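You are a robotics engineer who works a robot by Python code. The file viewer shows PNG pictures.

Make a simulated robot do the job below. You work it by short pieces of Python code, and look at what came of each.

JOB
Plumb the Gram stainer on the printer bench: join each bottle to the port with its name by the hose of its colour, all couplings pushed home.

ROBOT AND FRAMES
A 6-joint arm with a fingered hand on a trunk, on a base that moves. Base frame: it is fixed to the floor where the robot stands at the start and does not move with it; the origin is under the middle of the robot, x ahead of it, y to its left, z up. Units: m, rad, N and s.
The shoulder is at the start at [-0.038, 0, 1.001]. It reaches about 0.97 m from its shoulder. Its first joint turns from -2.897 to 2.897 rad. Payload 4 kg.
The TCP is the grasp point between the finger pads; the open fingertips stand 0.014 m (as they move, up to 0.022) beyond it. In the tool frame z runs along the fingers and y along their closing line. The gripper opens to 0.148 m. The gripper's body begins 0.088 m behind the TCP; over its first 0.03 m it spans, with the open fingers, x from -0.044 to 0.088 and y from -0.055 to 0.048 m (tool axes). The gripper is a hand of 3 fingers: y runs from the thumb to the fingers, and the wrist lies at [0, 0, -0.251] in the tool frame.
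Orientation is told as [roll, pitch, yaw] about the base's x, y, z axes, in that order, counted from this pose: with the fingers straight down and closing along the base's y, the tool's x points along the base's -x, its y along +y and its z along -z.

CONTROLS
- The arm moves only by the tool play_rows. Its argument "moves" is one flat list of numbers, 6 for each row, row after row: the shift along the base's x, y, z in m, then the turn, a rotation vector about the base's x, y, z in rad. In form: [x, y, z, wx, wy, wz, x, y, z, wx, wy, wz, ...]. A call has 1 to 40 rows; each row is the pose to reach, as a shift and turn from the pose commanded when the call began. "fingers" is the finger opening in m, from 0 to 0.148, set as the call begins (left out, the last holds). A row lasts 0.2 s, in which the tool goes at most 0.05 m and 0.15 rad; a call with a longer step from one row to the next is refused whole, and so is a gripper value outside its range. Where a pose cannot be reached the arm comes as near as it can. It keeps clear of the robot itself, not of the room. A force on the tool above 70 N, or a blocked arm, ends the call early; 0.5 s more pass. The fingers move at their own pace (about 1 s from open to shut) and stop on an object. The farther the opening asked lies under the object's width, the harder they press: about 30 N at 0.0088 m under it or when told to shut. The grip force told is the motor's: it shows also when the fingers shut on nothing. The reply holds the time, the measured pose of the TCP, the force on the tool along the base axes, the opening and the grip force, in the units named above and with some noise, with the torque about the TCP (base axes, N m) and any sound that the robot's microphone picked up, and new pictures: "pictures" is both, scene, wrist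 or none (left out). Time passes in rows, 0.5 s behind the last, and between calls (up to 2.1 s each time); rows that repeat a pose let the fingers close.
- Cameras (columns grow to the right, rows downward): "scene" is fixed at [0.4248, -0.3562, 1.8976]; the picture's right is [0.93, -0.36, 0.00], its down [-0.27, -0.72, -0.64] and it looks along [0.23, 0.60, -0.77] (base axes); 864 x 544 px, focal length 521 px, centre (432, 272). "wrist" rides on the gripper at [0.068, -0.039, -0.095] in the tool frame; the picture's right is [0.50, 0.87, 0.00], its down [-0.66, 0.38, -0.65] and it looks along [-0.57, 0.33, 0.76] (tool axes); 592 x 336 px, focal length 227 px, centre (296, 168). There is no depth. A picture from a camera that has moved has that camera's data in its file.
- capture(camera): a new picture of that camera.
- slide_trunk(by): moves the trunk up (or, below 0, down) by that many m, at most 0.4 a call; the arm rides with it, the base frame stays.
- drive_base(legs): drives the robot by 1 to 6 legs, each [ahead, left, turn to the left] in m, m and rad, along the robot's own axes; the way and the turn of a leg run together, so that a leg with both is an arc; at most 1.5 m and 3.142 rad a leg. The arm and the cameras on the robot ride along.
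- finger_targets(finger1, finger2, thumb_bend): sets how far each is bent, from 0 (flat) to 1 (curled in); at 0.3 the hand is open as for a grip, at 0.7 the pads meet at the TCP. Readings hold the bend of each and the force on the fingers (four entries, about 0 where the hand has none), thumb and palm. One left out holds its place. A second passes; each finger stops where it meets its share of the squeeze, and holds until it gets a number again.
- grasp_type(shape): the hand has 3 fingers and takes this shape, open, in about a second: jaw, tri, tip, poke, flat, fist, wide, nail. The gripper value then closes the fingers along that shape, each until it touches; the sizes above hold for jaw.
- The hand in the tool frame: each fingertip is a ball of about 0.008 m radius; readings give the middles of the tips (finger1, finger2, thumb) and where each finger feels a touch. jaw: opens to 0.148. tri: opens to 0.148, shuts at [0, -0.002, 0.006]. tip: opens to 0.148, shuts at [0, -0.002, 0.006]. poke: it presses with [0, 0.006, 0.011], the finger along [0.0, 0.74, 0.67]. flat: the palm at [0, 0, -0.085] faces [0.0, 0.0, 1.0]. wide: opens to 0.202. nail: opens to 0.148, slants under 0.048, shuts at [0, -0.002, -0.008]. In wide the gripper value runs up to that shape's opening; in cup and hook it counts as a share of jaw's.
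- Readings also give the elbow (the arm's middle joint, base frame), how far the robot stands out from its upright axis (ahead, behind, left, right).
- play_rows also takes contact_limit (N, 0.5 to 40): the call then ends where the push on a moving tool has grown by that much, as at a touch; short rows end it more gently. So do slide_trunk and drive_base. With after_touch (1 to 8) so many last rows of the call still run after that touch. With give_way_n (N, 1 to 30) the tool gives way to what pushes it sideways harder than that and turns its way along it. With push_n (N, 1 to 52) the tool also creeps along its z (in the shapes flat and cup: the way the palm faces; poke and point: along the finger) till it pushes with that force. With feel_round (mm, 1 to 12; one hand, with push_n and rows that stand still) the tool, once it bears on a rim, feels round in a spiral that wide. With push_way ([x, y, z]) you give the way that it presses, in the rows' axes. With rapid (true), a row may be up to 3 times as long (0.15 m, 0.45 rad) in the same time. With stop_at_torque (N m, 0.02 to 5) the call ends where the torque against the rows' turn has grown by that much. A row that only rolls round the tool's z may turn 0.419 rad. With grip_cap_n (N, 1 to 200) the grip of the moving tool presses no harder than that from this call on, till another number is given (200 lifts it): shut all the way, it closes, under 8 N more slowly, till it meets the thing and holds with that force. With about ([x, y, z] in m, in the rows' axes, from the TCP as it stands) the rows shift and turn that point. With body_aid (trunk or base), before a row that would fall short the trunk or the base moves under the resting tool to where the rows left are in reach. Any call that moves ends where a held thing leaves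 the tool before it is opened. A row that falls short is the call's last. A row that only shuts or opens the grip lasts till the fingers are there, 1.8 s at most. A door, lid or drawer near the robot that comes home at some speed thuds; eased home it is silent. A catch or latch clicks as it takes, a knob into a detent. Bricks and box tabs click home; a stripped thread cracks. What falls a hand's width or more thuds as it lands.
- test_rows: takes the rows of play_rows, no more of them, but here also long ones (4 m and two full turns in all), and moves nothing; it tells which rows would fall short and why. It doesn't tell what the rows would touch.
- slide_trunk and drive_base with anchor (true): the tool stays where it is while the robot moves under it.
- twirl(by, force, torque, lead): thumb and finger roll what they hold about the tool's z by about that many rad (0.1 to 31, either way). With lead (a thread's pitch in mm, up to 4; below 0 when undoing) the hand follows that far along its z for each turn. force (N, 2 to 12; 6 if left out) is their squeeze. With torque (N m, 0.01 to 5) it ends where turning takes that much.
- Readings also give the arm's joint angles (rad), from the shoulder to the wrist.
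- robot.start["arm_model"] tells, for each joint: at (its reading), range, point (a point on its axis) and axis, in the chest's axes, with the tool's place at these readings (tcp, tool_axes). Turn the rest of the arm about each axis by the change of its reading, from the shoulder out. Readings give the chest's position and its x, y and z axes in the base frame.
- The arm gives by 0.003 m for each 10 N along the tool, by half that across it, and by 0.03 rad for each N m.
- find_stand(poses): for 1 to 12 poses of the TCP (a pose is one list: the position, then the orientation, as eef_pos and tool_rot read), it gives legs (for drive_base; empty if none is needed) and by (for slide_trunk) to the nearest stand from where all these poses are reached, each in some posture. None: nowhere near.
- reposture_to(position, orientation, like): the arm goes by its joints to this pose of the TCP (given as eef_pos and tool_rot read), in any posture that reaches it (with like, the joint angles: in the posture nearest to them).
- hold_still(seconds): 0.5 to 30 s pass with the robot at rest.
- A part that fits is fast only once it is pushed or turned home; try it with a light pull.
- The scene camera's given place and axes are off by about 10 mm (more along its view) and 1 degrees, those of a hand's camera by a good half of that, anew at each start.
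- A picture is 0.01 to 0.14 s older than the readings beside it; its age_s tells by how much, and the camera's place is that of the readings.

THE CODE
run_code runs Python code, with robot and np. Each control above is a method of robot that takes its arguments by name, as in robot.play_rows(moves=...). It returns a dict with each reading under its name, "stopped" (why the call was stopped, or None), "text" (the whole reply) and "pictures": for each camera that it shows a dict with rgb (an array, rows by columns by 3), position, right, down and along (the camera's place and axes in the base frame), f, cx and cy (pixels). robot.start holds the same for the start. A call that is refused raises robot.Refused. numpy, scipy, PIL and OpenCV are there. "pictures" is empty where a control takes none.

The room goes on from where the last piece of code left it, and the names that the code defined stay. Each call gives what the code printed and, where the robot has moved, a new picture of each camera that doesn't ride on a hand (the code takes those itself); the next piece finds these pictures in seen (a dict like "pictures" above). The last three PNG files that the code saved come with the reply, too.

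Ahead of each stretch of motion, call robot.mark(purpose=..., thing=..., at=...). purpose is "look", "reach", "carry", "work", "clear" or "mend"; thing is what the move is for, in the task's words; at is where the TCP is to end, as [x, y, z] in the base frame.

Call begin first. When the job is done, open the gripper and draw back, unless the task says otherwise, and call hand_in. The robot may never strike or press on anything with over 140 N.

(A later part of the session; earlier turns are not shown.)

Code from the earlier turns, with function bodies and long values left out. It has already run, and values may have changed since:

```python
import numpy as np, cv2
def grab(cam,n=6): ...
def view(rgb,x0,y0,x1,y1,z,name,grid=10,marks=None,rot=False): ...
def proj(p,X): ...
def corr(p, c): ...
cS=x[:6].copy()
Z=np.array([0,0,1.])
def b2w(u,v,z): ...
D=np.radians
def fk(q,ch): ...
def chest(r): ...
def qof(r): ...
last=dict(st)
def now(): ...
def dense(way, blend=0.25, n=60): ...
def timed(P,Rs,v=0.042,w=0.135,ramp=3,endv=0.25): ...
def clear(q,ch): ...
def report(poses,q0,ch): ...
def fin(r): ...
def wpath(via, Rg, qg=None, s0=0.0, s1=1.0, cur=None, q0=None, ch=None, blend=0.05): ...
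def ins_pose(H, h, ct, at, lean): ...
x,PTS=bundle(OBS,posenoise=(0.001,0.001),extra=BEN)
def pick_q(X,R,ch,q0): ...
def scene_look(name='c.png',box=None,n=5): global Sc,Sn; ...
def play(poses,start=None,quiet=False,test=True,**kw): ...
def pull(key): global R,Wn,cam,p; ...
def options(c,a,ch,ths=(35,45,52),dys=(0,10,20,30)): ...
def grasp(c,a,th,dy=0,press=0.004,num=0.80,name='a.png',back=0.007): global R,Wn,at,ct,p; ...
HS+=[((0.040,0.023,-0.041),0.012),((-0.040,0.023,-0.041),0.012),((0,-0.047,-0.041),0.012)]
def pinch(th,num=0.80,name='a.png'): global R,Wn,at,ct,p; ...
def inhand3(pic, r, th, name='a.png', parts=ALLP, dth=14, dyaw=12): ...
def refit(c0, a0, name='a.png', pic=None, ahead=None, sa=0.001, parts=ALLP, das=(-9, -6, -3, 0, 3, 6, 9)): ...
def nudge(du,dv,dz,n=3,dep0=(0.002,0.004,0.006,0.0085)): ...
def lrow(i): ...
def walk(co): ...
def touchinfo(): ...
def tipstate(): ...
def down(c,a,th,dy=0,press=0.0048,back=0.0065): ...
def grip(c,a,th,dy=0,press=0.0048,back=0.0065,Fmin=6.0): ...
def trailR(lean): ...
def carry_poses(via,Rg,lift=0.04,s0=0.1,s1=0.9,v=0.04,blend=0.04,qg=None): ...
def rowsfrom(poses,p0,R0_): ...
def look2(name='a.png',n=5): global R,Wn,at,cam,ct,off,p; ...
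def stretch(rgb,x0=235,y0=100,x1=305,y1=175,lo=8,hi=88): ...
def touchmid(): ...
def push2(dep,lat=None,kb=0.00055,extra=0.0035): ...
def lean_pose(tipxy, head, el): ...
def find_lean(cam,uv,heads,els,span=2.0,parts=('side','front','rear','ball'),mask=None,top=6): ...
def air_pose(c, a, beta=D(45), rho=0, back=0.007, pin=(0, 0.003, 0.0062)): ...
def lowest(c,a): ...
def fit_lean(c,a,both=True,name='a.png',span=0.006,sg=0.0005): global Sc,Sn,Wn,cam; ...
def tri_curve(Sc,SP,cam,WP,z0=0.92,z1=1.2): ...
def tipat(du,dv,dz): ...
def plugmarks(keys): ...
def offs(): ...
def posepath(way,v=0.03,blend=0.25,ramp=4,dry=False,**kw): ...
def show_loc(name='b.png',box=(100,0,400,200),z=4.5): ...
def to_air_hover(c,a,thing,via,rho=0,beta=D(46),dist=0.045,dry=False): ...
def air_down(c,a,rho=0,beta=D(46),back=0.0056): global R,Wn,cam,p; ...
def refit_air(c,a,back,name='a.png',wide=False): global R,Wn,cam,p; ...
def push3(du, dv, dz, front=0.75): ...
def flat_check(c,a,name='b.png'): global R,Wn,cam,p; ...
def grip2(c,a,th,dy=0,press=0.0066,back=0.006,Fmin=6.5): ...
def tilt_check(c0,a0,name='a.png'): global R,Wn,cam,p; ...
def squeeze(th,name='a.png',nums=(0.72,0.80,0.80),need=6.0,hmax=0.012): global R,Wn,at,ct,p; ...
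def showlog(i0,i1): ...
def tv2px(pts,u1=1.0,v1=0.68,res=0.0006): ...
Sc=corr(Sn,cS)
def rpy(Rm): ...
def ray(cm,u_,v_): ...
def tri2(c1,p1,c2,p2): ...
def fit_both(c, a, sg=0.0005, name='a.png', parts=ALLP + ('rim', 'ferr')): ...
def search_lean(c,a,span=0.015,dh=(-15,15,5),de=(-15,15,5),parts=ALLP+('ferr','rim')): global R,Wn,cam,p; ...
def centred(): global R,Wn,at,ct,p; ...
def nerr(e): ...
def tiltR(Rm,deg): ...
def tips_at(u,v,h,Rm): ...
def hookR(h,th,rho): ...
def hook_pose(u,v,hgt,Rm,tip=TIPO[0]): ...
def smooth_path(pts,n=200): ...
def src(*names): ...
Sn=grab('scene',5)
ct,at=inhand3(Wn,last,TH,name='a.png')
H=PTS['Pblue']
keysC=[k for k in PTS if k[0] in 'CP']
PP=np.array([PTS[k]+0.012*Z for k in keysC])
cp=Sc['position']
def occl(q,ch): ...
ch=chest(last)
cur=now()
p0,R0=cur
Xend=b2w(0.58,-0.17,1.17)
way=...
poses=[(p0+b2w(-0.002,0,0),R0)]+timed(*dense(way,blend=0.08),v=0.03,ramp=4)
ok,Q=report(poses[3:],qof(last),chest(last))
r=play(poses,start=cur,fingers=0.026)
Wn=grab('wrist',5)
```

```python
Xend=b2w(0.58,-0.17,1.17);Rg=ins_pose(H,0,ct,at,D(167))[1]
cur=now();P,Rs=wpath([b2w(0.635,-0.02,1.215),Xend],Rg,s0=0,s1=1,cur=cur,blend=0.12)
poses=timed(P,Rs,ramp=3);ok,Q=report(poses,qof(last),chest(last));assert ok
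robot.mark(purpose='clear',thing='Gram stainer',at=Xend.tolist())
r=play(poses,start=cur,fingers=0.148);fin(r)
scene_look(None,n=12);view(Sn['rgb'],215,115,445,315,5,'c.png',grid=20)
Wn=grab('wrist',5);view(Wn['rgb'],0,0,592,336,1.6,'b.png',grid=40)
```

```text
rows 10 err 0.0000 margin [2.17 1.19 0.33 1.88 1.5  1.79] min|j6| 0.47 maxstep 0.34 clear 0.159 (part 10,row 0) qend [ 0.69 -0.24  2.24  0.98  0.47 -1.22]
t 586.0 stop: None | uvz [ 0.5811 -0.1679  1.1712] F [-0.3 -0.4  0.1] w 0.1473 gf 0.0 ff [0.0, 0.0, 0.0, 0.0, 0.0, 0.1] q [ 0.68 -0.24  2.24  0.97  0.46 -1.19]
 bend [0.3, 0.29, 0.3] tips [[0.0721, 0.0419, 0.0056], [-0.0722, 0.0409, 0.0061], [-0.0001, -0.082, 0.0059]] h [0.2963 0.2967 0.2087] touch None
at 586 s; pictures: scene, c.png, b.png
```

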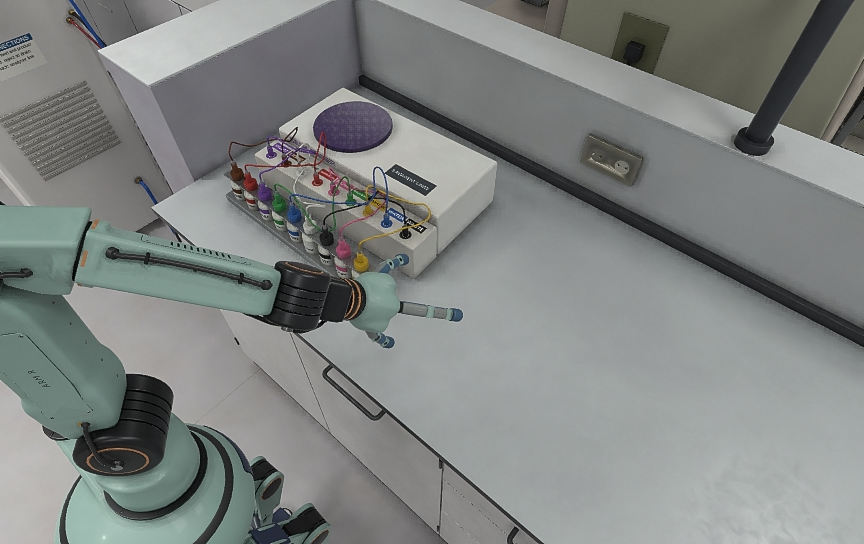

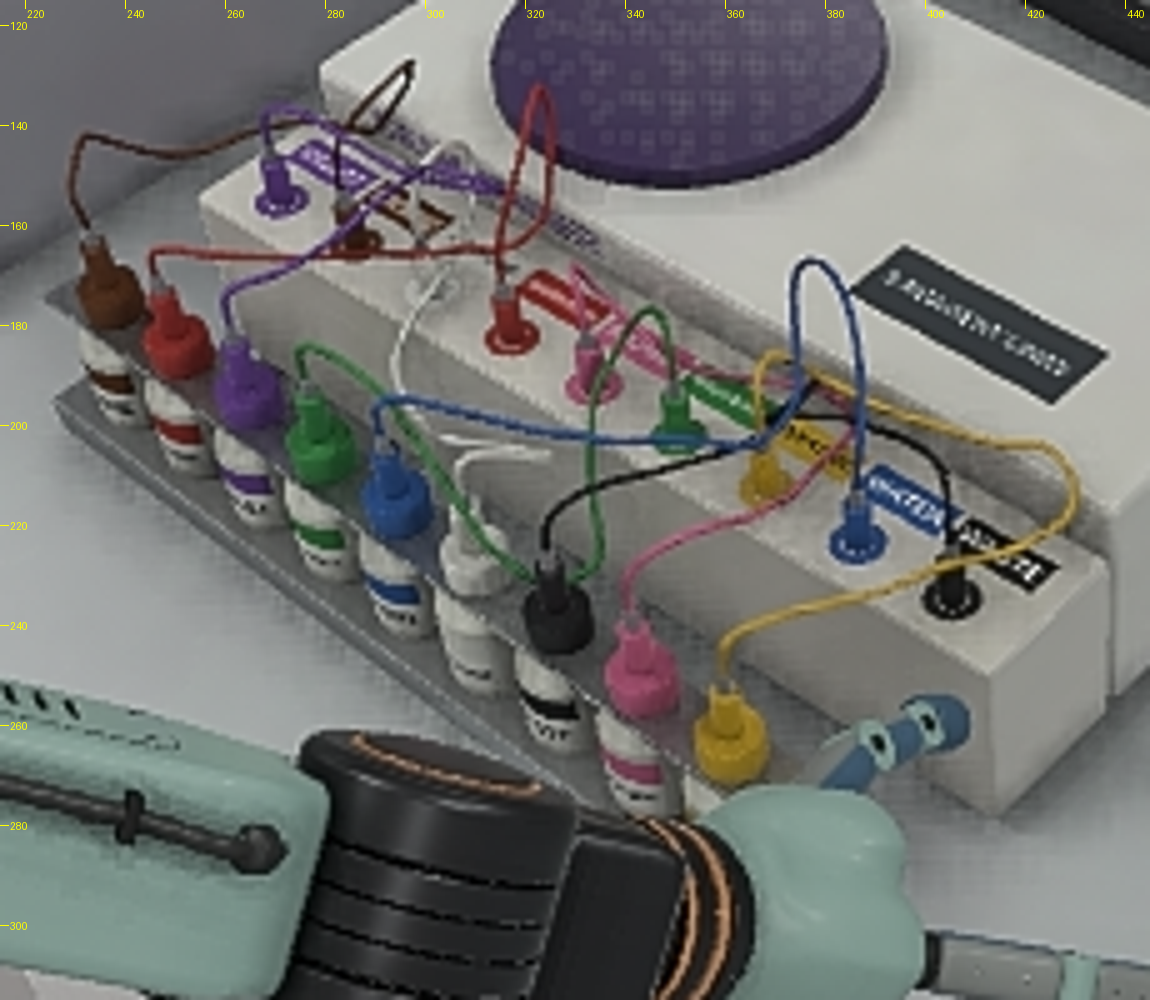

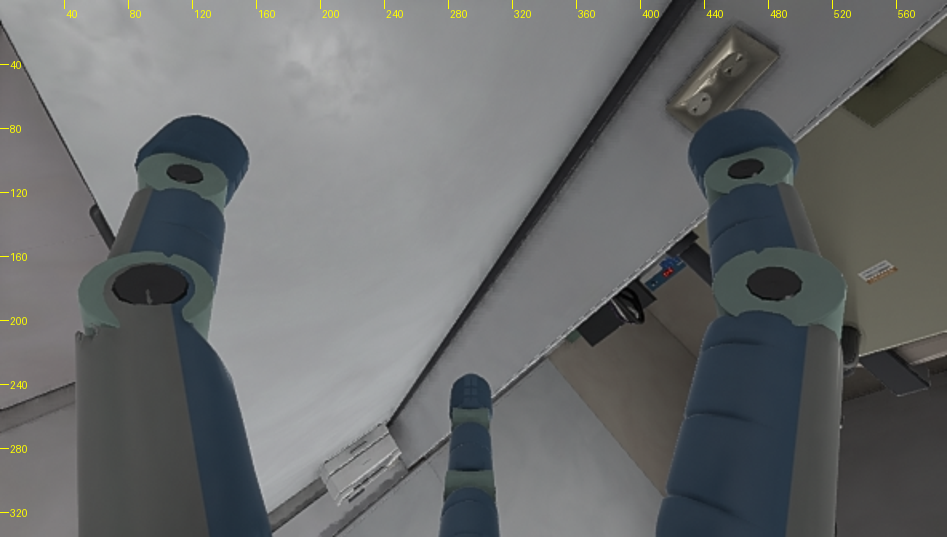

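```python
from PIL import Image,ImageDraw
Sn=grab('scene',20);Sc=corr(Sn,cS)
cols=['brown','red','violet','green','blue','white','black','pink','yellow']
zf=12;hw=9;up=18;dn=7;im=Image.new('RGB',(6*2*hw*zf,3*(up+dn)*zf));src_=Image.fromarray(np.clip(Sn['rgb'],0,255).astype(np.uint8))
ks=[t+c_ for c_ in cols for t in 'CP']
for i,k in enumerate(ks):
    Hk=PTS[k];x,y=proj(Sc,Hk[None])[0];x0,y0=int(x)-hw,int(y)-up
    t=src_.crop((x0,y0,x0+2*hw,y0+up+dn)).resize((2*hw*zf,(up+dn)*zf),Image.BICUBIC);d=ImageDraw.Draw(t)
    for h,rad in ((0.0005,0.0066),(0.0255,0.0066)):
        an=np.linspace(0,2*np.pi,20);Pp=Hk+h*Z+rad*np.stack([np.cos(an),np.sin(an),0*an],1)
        for px,py in proj(Sc,Pp): d.ellipse([(px-x0)*zf-1,(py-y0)*zf-1,(px-x0)*zf+1,(py-y0)*zf+1],fill=(0,255,255))
    d.text((4,4),k,fill=(255,255,0));im.paste(t,((i%6)*2*hw*zf,(i//6)*(up+dn)*zf))
im.save('a.png')
# rack and stainer against the first picture
S0=robot.start['pictures']['scene']['rgb'];Image.fromarray(np.hstack([S0[70:320,200:520],np.clip(Sn['rgb'],0,255).astype(np.uint8)[70:320,200:520]])).resize((1280,500),Image.BICUBIC).save('b.png')
```

```text
at 586 s; pictures: a.png, b.png
```

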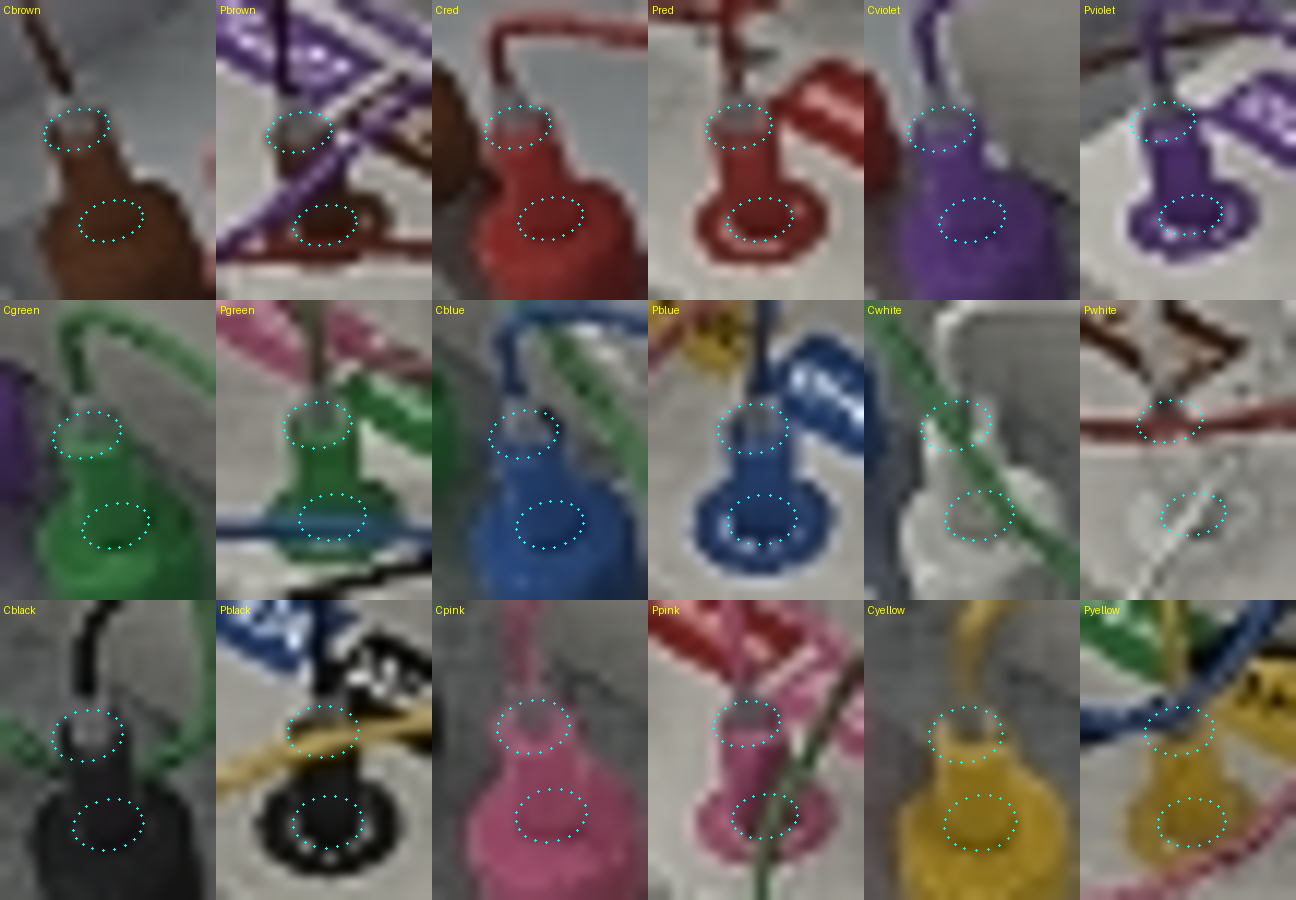

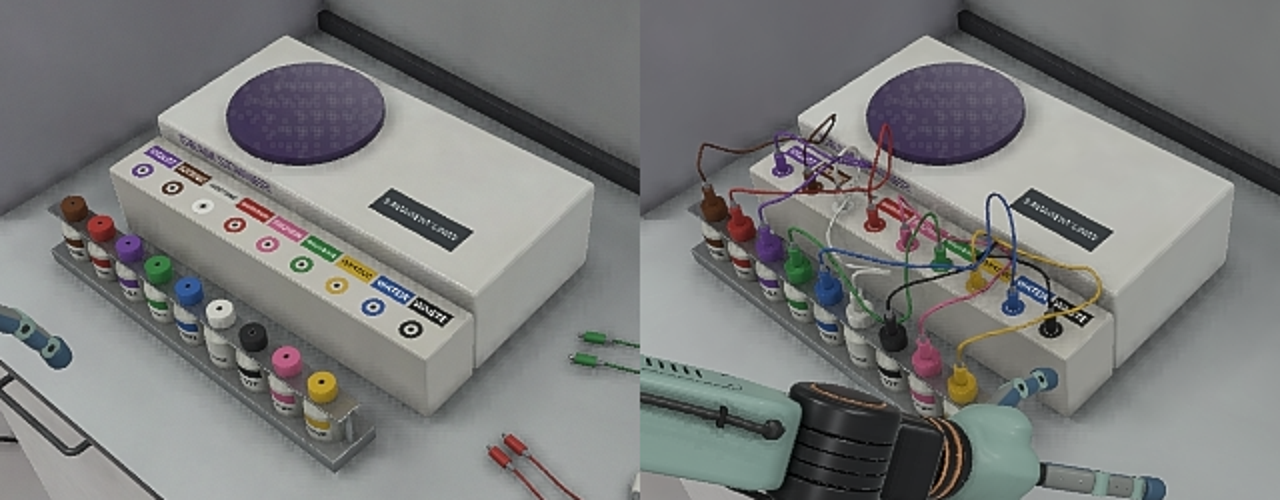

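Request:
hand_in()

```text
Handed in.
```

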